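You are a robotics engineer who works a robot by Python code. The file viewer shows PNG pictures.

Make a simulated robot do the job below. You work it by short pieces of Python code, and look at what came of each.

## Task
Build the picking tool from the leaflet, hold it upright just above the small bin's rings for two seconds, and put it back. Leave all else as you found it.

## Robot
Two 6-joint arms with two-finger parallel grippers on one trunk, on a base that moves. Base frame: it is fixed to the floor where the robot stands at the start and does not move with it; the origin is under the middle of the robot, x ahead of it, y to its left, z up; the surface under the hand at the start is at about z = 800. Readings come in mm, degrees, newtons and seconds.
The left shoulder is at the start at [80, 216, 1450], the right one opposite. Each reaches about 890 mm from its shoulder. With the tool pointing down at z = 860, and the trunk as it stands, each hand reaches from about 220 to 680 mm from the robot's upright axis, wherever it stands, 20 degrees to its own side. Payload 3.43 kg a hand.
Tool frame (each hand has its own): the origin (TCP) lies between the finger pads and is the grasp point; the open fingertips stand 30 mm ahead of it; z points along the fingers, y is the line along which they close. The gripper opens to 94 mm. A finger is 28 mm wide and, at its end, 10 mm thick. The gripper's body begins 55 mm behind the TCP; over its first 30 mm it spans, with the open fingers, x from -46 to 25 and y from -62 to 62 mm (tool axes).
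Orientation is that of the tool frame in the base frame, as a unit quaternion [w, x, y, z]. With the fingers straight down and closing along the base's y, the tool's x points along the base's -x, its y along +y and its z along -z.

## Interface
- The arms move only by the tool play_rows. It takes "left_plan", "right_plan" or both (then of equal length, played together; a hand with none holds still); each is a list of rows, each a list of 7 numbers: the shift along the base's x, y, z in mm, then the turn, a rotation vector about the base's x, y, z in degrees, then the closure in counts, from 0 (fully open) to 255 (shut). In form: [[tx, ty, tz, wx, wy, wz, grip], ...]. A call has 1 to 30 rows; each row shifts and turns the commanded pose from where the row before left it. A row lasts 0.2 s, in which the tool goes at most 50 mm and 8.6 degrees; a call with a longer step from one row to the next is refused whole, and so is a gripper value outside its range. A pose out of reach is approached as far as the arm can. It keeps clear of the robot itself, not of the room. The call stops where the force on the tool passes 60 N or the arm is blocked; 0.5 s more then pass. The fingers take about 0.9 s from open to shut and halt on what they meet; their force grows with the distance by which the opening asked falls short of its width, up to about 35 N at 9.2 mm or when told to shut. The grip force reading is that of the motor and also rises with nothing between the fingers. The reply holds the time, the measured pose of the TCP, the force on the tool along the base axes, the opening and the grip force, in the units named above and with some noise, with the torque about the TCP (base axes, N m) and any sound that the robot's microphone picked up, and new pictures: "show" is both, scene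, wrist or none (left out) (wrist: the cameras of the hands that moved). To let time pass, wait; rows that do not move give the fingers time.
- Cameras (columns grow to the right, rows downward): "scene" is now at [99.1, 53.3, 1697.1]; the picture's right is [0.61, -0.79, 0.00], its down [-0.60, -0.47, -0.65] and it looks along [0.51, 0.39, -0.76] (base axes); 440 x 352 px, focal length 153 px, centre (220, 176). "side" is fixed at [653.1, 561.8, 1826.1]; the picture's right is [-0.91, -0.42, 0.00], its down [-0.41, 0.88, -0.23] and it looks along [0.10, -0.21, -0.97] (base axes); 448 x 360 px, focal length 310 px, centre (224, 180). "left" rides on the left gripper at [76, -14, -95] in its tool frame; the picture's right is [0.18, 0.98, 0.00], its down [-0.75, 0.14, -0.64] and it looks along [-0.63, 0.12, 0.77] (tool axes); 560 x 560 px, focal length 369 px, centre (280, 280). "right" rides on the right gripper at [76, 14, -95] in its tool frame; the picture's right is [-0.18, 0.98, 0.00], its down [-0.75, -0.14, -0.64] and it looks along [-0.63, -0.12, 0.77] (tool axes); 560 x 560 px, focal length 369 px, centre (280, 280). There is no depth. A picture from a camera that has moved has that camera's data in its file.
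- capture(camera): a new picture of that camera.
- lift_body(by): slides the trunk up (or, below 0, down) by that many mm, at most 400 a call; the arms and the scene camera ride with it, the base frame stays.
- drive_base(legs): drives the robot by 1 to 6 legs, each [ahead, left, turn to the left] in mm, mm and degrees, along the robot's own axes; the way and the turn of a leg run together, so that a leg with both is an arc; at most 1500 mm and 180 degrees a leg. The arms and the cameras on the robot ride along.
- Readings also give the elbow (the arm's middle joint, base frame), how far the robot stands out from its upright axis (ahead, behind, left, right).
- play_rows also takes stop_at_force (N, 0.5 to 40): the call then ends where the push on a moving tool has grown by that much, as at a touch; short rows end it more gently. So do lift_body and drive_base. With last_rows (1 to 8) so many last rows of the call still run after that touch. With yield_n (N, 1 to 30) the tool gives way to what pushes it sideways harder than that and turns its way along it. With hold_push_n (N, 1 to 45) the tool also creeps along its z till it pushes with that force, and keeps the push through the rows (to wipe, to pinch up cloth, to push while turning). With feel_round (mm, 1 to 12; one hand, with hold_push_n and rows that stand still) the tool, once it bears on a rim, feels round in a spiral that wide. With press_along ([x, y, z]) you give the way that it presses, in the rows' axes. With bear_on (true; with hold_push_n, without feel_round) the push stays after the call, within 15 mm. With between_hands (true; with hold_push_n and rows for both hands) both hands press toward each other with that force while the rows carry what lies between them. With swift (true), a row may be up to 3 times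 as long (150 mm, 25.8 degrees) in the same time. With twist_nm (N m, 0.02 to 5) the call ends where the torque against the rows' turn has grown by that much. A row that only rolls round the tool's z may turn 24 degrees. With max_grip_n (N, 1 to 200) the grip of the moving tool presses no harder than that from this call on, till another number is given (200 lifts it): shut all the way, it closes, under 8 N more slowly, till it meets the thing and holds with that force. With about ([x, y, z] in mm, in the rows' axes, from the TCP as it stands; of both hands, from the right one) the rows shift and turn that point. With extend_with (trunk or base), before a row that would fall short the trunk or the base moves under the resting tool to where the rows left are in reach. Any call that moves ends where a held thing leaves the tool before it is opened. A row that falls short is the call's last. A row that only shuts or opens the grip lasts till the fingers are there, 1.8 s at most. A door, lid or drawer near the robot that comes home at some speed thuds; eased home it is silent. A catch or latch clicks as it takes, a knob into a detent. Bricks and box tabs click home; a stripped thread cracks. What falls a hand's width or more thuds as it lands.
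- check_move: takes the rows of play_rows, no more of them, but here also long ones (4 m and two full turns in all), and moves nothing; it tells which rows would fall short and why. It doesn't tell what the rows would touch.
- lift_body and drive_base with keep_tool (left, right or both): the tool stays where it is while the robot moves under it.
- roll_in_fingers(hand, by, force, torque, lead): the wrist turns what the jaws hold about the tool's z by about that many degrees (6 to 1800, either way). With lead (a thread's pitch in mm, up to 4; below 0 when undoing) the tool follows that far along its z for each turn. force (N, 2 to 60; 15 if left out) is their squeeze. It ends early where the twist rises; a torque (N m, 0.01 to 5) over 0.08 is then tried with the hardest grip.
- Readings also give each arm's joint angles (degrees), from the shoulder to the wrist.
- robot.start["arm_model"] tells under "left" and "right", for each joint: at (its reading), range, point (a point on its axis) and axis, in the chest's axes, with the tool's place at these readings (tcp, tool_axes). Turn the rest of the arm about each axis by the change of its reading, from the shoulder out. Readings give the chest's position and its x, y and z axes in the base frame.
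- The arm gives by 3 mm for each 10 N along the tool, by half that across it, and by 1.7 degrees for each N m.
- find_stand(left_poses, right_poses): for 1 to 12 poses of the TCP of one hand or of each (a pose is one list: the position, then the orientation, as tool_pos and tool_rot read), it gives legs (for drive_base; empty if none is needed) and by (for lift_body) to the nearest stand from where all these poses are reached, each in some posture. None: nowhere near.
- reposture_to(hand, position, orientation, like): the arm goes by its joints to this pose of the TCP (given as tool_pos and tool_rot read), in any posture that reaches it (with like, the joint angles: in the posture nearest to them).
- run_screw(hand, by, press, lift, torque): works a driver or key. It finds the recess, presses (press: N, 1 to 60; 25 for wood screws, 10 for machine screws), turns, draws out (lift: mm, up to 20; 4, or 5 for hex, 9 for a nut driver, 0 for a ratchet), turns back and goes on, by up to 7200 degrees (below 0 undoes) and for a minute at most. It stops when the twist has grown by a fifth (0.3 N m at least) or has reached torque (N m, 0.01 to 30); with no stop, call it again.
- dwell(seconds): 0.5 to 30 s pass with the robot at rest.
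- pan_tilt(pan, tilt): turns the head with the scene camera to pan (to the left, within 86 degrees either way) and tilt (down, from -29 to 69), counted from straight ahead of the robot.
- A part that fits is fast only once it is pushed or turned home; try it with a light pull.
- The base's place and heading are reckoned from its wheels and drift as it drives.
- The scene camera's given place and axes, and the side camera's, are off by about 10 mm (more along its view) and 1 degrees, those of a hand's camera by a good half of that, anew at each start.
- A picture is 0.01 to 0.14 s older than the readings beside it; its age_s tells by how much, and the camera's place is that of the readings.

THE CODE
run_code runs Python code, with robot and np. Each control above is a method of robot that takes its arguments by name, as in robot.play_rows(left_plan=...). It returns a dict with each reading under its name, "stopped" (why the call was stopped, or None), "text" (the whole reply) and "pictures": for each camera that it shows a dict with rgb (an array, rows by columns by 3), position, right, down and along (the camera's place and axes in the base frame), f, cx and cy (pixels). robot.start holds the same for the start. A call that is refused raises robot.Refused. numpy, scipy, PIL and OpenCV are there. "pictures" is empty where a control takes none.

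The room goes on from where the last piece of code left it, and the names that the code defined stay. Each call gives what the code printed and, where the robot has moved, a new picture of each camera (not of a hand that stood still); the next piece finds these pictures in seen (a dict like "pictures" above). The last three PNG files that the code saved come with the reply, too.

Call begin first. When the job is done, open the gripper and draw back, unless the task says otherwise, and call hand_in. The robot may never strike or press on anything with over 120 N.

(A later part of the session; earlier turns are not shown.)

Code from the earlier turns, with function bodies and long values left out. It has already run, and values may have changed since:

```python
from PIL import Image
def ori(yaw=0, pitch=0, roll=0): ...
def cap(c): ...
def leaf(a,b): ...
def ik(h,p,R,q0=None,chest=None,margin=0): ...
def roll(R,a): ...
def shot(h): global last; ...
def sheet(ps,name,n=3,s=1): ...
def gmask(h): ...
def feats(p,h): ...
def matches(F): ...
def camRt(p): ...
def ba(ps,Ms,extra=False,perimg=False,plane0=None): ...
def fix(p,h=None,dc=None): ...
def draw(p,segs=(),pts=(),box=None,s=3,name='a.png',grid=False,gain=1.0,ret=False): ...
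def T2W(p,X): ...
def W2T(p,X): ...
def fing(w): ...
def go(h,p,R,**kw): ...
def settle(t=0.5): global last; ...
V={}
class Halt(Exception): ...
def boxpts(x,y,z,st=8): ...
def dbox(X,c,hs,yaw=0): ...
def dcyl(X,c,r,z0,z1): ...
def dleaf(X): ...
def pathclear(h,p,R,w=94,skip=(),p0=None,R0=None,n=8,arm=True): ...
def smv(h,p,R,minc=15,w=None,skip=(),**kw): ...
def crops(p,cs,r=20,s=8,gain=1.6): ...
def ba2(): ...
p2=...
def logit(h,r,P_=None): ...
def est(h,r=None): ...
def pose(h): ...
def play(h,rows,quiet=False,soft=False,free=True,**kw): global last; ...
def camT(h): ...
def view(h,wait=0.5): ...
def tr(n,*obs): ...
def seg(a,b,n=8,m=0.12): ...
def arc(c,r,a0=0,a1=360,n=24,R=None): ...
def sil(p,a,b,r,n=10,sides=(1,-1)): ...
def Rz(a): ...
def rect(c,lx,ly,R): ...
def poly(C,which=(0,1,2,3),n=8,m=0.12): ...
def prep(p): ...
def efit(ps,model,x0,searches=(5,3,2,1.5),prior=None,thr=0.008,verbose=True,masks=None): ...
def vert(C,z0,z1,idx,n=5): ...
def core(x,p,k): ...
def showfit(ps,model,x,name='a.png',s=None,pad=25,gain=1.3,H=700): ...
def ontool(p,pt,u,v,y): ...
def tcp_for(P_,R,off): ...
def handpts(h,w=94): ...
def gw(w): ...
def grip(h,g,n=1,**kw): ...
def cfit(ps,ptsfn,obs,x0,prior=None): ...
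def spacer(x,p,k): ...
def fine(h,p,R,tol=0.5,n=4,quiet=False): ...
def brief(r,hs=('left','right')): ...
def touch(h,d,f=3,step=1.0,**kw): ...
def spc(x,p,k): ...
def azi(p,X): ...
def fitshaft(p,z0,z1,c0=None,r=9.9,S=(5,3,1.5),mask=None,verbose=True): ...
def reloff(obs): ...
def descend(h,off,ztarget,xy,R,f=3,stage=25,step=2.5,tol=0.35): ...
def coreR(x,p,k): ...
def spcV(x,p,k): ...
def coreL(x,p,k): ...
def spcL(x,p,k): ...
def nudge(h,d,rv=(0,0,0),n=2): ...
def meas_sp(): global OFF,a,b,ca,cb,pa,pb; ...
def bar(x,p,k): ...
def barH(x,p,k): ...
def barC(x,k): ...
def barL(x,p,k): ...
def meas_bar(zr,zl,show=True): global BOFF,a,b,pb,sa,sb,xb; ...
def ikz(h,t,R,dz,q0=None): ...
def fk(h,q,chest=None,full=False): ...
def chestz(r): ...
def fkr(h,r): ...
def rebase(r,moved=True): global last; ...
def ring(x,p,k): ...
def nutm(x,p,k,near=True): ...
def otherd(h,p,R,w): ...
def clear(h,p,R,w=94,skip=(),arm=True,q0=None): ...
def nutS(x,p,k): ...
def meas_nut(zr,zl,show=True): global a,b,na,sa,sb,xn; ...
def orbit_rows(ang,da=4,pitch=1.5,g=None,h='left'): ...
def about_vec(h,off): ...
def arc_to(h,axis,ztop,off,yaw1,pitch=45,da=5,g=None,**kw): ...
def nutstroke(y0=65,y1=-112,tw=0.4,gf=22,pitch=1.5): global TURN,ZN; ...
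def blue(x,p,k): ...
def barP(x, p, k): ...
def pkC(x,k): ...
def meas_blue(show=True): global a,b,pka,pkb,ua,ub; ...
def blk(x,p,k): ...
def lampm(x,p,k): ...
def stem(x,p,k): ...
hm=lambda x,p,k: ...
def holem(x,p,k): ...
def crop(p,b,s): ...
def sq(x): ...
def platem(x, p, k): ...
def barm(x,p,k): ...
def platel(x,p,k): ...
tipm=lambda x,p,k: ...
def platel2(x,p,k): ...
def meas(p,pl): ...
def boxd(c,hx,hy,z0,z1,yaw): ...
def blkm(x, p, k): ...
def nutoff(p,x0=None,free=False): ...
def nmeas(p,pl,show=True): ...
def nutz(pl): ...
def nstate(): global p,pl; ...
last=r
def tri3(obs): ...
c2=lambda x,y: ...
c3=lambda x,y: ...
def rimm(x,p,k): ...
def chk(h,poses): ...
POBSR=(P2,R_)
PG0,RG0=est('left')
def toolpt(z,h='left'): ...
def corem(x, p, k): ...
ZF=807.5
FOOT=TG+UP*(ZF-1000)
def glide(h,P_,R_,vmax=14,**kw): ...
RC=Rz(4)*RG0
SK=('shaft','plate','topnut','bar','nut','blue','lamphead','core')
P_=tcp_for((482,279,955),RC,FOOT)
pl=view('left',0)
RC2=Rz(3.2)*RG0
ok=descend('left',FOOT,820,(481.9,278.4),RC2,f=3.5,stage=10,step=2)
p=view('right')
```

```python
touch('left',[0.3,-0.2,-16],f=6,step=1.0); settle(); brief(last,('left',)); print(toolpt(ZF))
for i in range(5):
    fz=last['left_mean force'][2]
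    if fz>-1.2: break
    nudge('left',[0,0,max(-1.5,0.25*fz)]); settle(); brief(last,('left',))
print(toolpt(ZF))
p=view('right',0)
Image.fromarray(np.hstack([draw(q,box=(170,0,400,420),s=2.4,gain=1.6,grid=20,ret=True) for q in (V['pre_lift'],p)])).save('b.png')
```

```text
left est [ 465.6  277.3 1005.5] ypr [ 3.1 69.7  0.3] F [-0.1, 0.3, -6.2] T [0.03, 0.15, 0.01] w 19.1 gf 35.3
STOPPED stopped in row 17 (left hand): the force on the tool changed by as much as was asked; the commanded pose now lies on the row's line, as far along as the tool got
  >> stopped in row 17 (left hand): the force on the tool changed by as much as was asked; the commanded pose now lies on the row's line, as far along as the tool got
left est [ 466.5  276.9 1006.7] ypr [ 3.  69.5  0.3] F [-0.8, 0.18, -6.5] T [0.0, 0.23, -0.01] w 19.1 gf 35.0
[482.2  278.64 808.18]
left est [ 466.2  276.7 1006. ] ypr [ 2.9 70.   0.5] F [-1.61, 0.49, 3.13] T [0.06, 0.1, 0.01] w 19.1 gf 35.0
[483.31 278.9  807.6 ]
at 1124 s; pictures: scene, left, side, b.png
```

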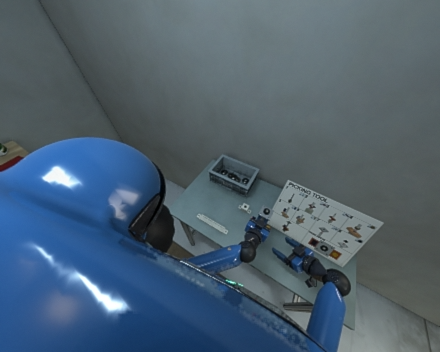

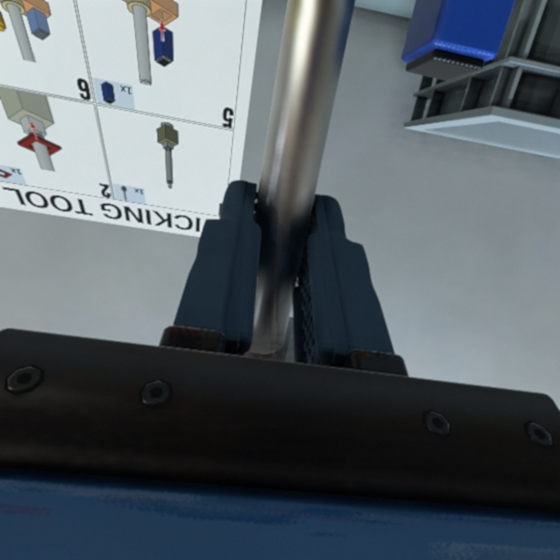

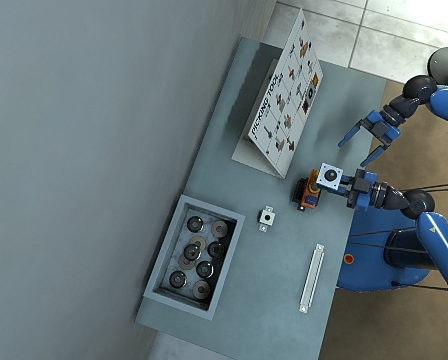

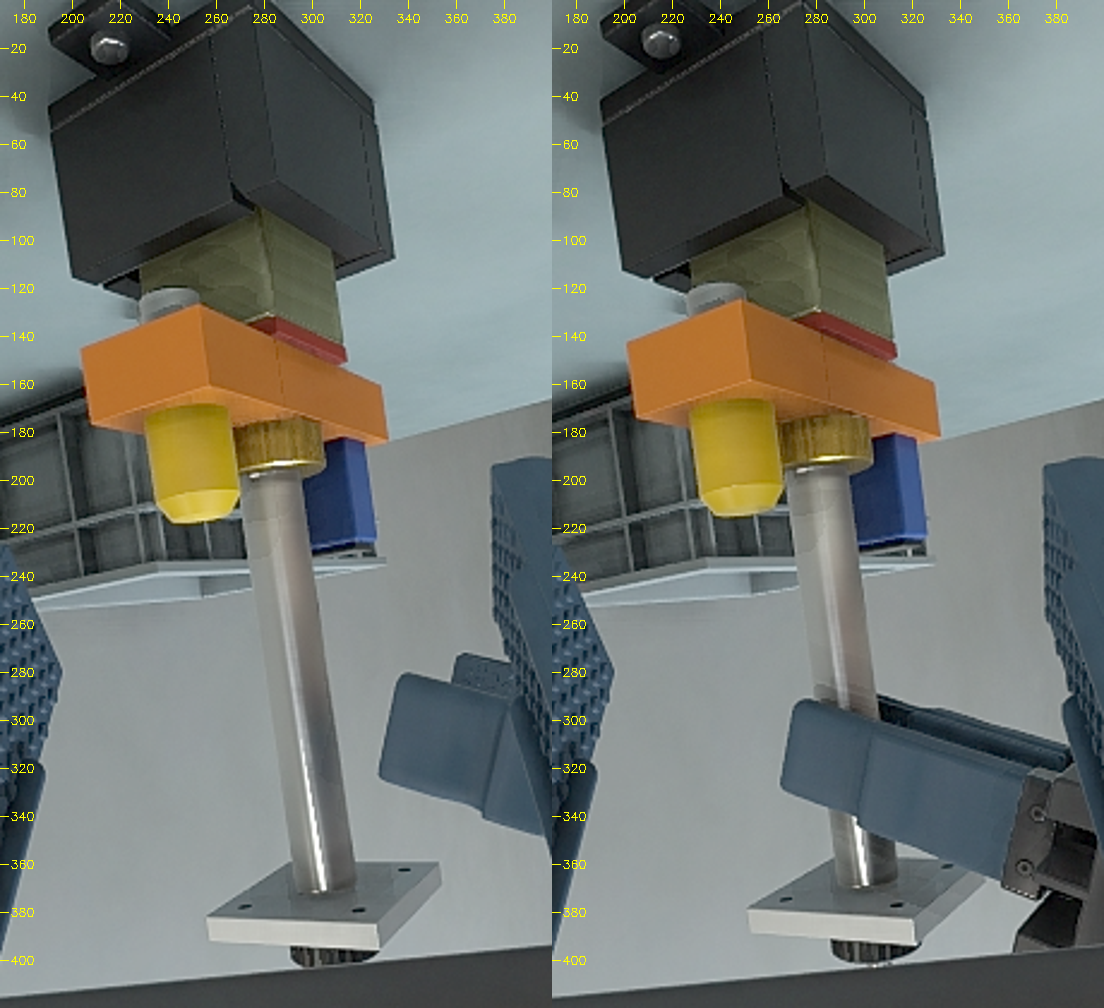

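```python
nudge('left',[-0.5,0,0.4])
grip('left',gw(24),2,max_grip_n=12); grip('left',gw(50),2); settle(); brief(last,('left',))
touch('left',Rz(3).apply([-52,0,0]),f=3,step=4)
print(last['stopped'])
smv('left',(410,370,1010),ori(0,68),step=20)
grip('left',0,2,max_grip_n=200)
smv('left',(420,480,1080),ori(-10,50),step=25)
p=view('right'); V['final_r']=p
grip('right',0,2)
smv('right',(420,20,1050),ori(45,40),step=25)
p2=view('right')
Image.fromarray(np.hstack([draw(q,box=(170,0,400,420),s=2.4,gain=1.6,ret=True)[::-1,::-1] for q in (V['pre_lift'],p)])).save('b.png')
Image.fromarray(draw(p2,s=1.7,gain=1.5,ret=True)[::-1,::-1].copy()).save('a.png')
```

```text
left est [ 465.6  277.7 1005.8] ypr [ 3.6 70.1 -0.1] F [-0.02, -0.01, -0.78] T [-0.01, 0.01, -0.01] w 23.9 gf 0.1
left est [ 465.4  277.8 1004.9] ypr [ 3.6 70.1 -0.1] F [0.19, -0.4, 0.01] T [0.02, 0.01, 0.02] w 50.0 gf 0.2
left est [ 465.4  277.8 1004.9] ypr [ 3.6 70.1 -0.1] F [0.38, -0.25, -0.11] T [-0.01, 0.01, 0.0] w 50.0 gf 0.0
left est [ 414.3  275.3 1002.8] ypr [ 3.6 70.2 -0.2] F [1.0, -0.5, -0.7] T [-0.02, -0.03, 0.01] w 50.0 gf 0.1
None
left est [ 411.6  369.8 1008.3] ypr [ 0.3 67.7 -0.2] F [-0.3, -0.5, 1.1] T [0.06, 0.01, -0.03] w 50.0 gf 0.0
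left est [ 411.5  369.1 1008.6] ypr [ 0.5 67.6 -0.3] F [-0.18, -0.17, -0.34] T [0.0, -0.01, -0.02] w 93.9 gf 0.1
Traceback (most recent call last):
  File "code169", line 7, in <module>
    smv('left',(420,480,1080),ori(-10,50),step=25)
    ~~~^^^^^^^^^^^^^^^^^^^^^^^^^^^^^^^^^^^^^^^^^^^
  File "code18", line 55, in smv
    if not t.startswith('every row'): raise Halt(t)
                                      ^^^^^^^^^^^^^
Halt: left hand would fall short: row 3 (row 3: the arm would meet the robot's body; short by 43.0 mm and 7.0 degrees; the last pose is in reach with the trunk moved by -50.0 mm; with extend_with the robot looks for a place from which the rows are in reach)
at 1135 s; pictures: scene, left, side
```

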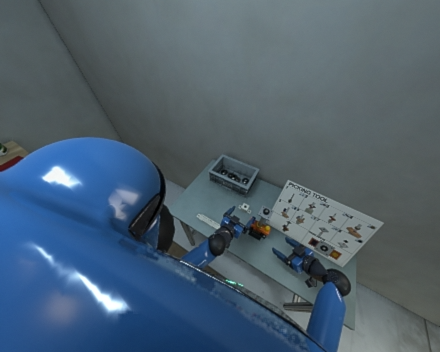

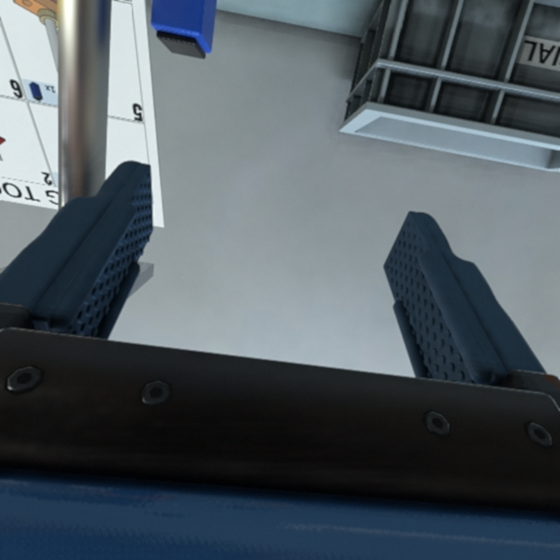

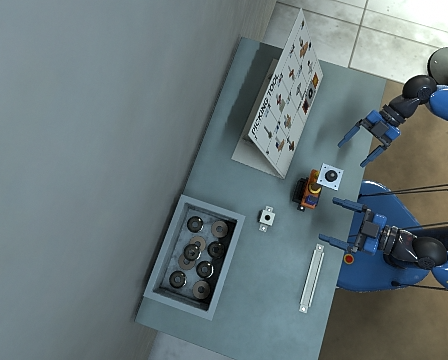

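```python
smv('left',(480,500,1080),ori(0,50),step=25)
p=view('right'); V['final_r']=p
grip('right',0,2)
smv('right',(440,20,1050),ori(50,40),step=25)
p2=view('right')
Image.fromarray(np.hstack([draw(q,box=(170,0,400,420),s=2.4,gain=1.6,ret=True)[::-1,::-1] for q in (V['pre_lift'],p)])).save('b.png')
Image.fromarray(draw(p2,s=1.7,gain=1.5,ret=True)[::-1,::-1].copy()).save('a.png')
s0=robot.start['pictures']['side']['rgb']; s1=robot.capture(camera='side')['pictures']['side']['rgb']
Image.fromarray(np.hstack([np.array(Image.fromarray(s).crop((120,0,400,360)).resize((700,900),Image.BICUBIC)) for s in (s0,s1)])).save('c.png')
```

```text
left est [ 480.2  501.2 1078.8] ypr [ 0.3 50.2 -0.2] F [1.1, -0.5, 0.3] T [0.02, -0.02, -0.01] w 93.9 gf 0.0
right est [421.7 138.7 971.1] ypr [70.3 52.1 -0.6] F [-0.18, 0.28, -0.05] T [0.04, -0.01, -0.02] w 94.2 gf 0.0
right est [ 442.7   21.7 1048.3] ypr [49.9 40.4 -0.1] F [-0.6, 0.4, 0.3] T [-0.01, -0.03, 0.02] w 94.2 gf 0.1
at 1141 s; pictures: scene, right, left, side, b.png, a.png, c.png
```

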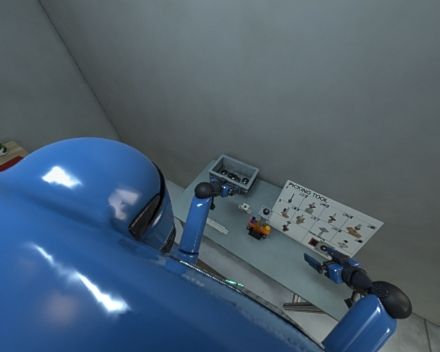

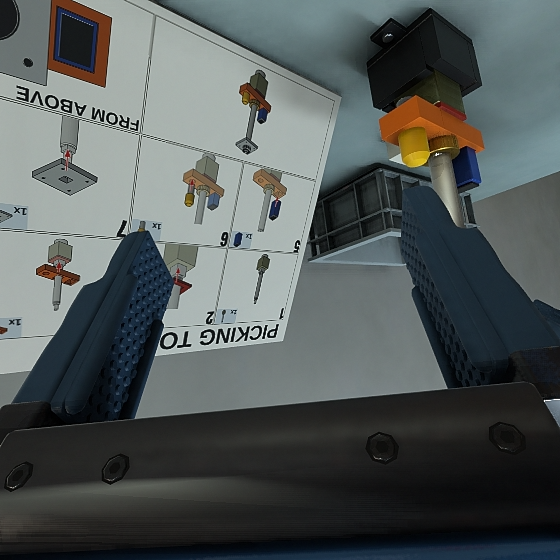

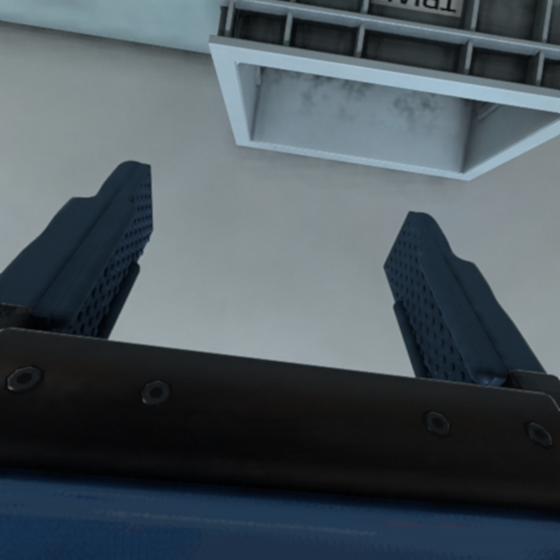

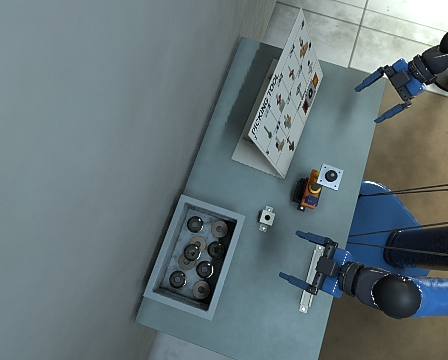

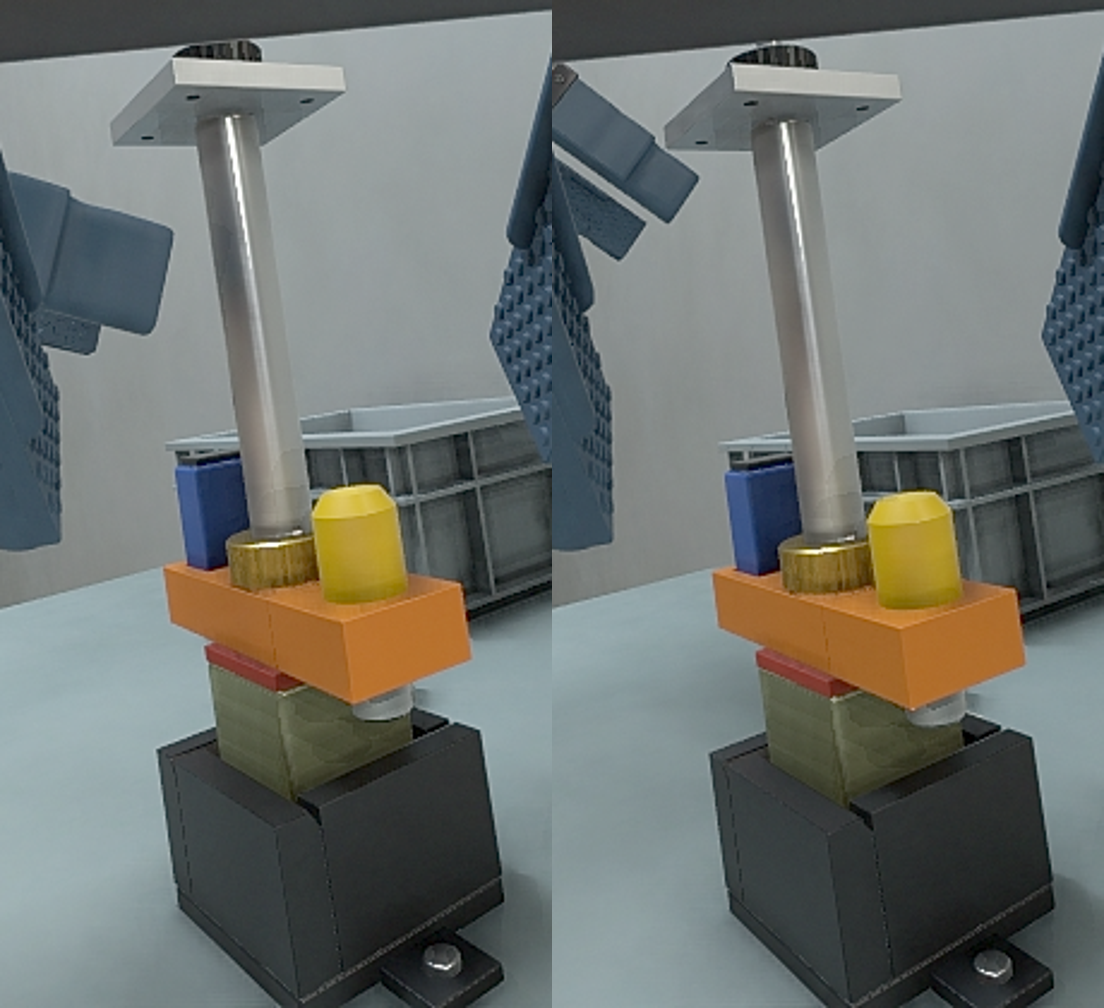

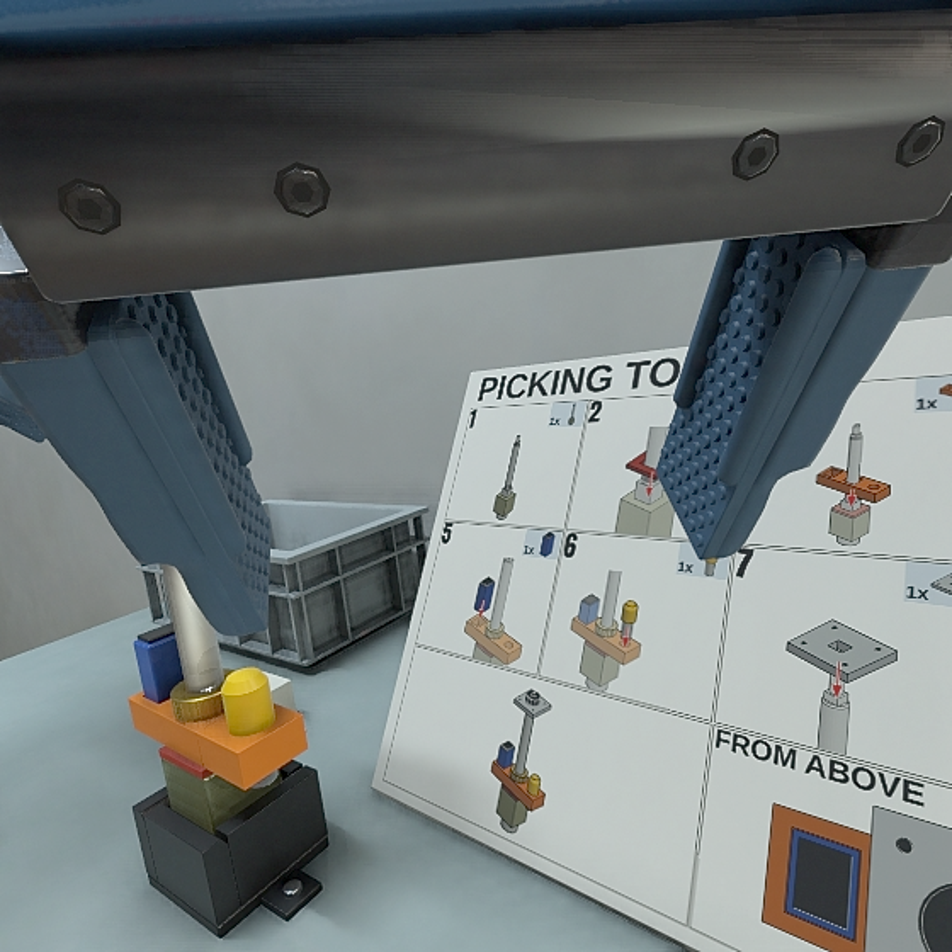

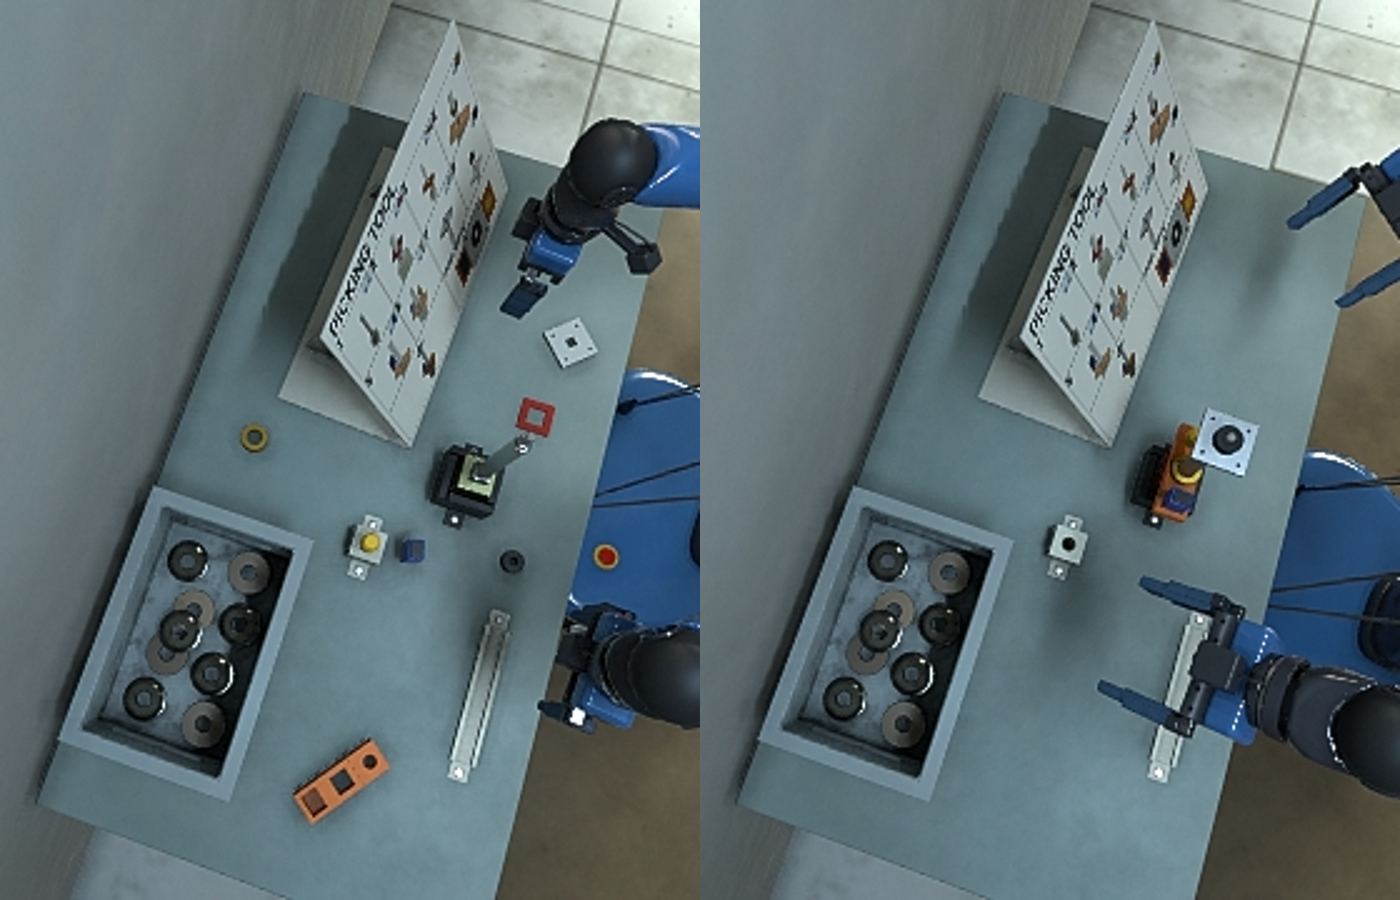

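Request:
hand_in()

```text
Handed in.
```

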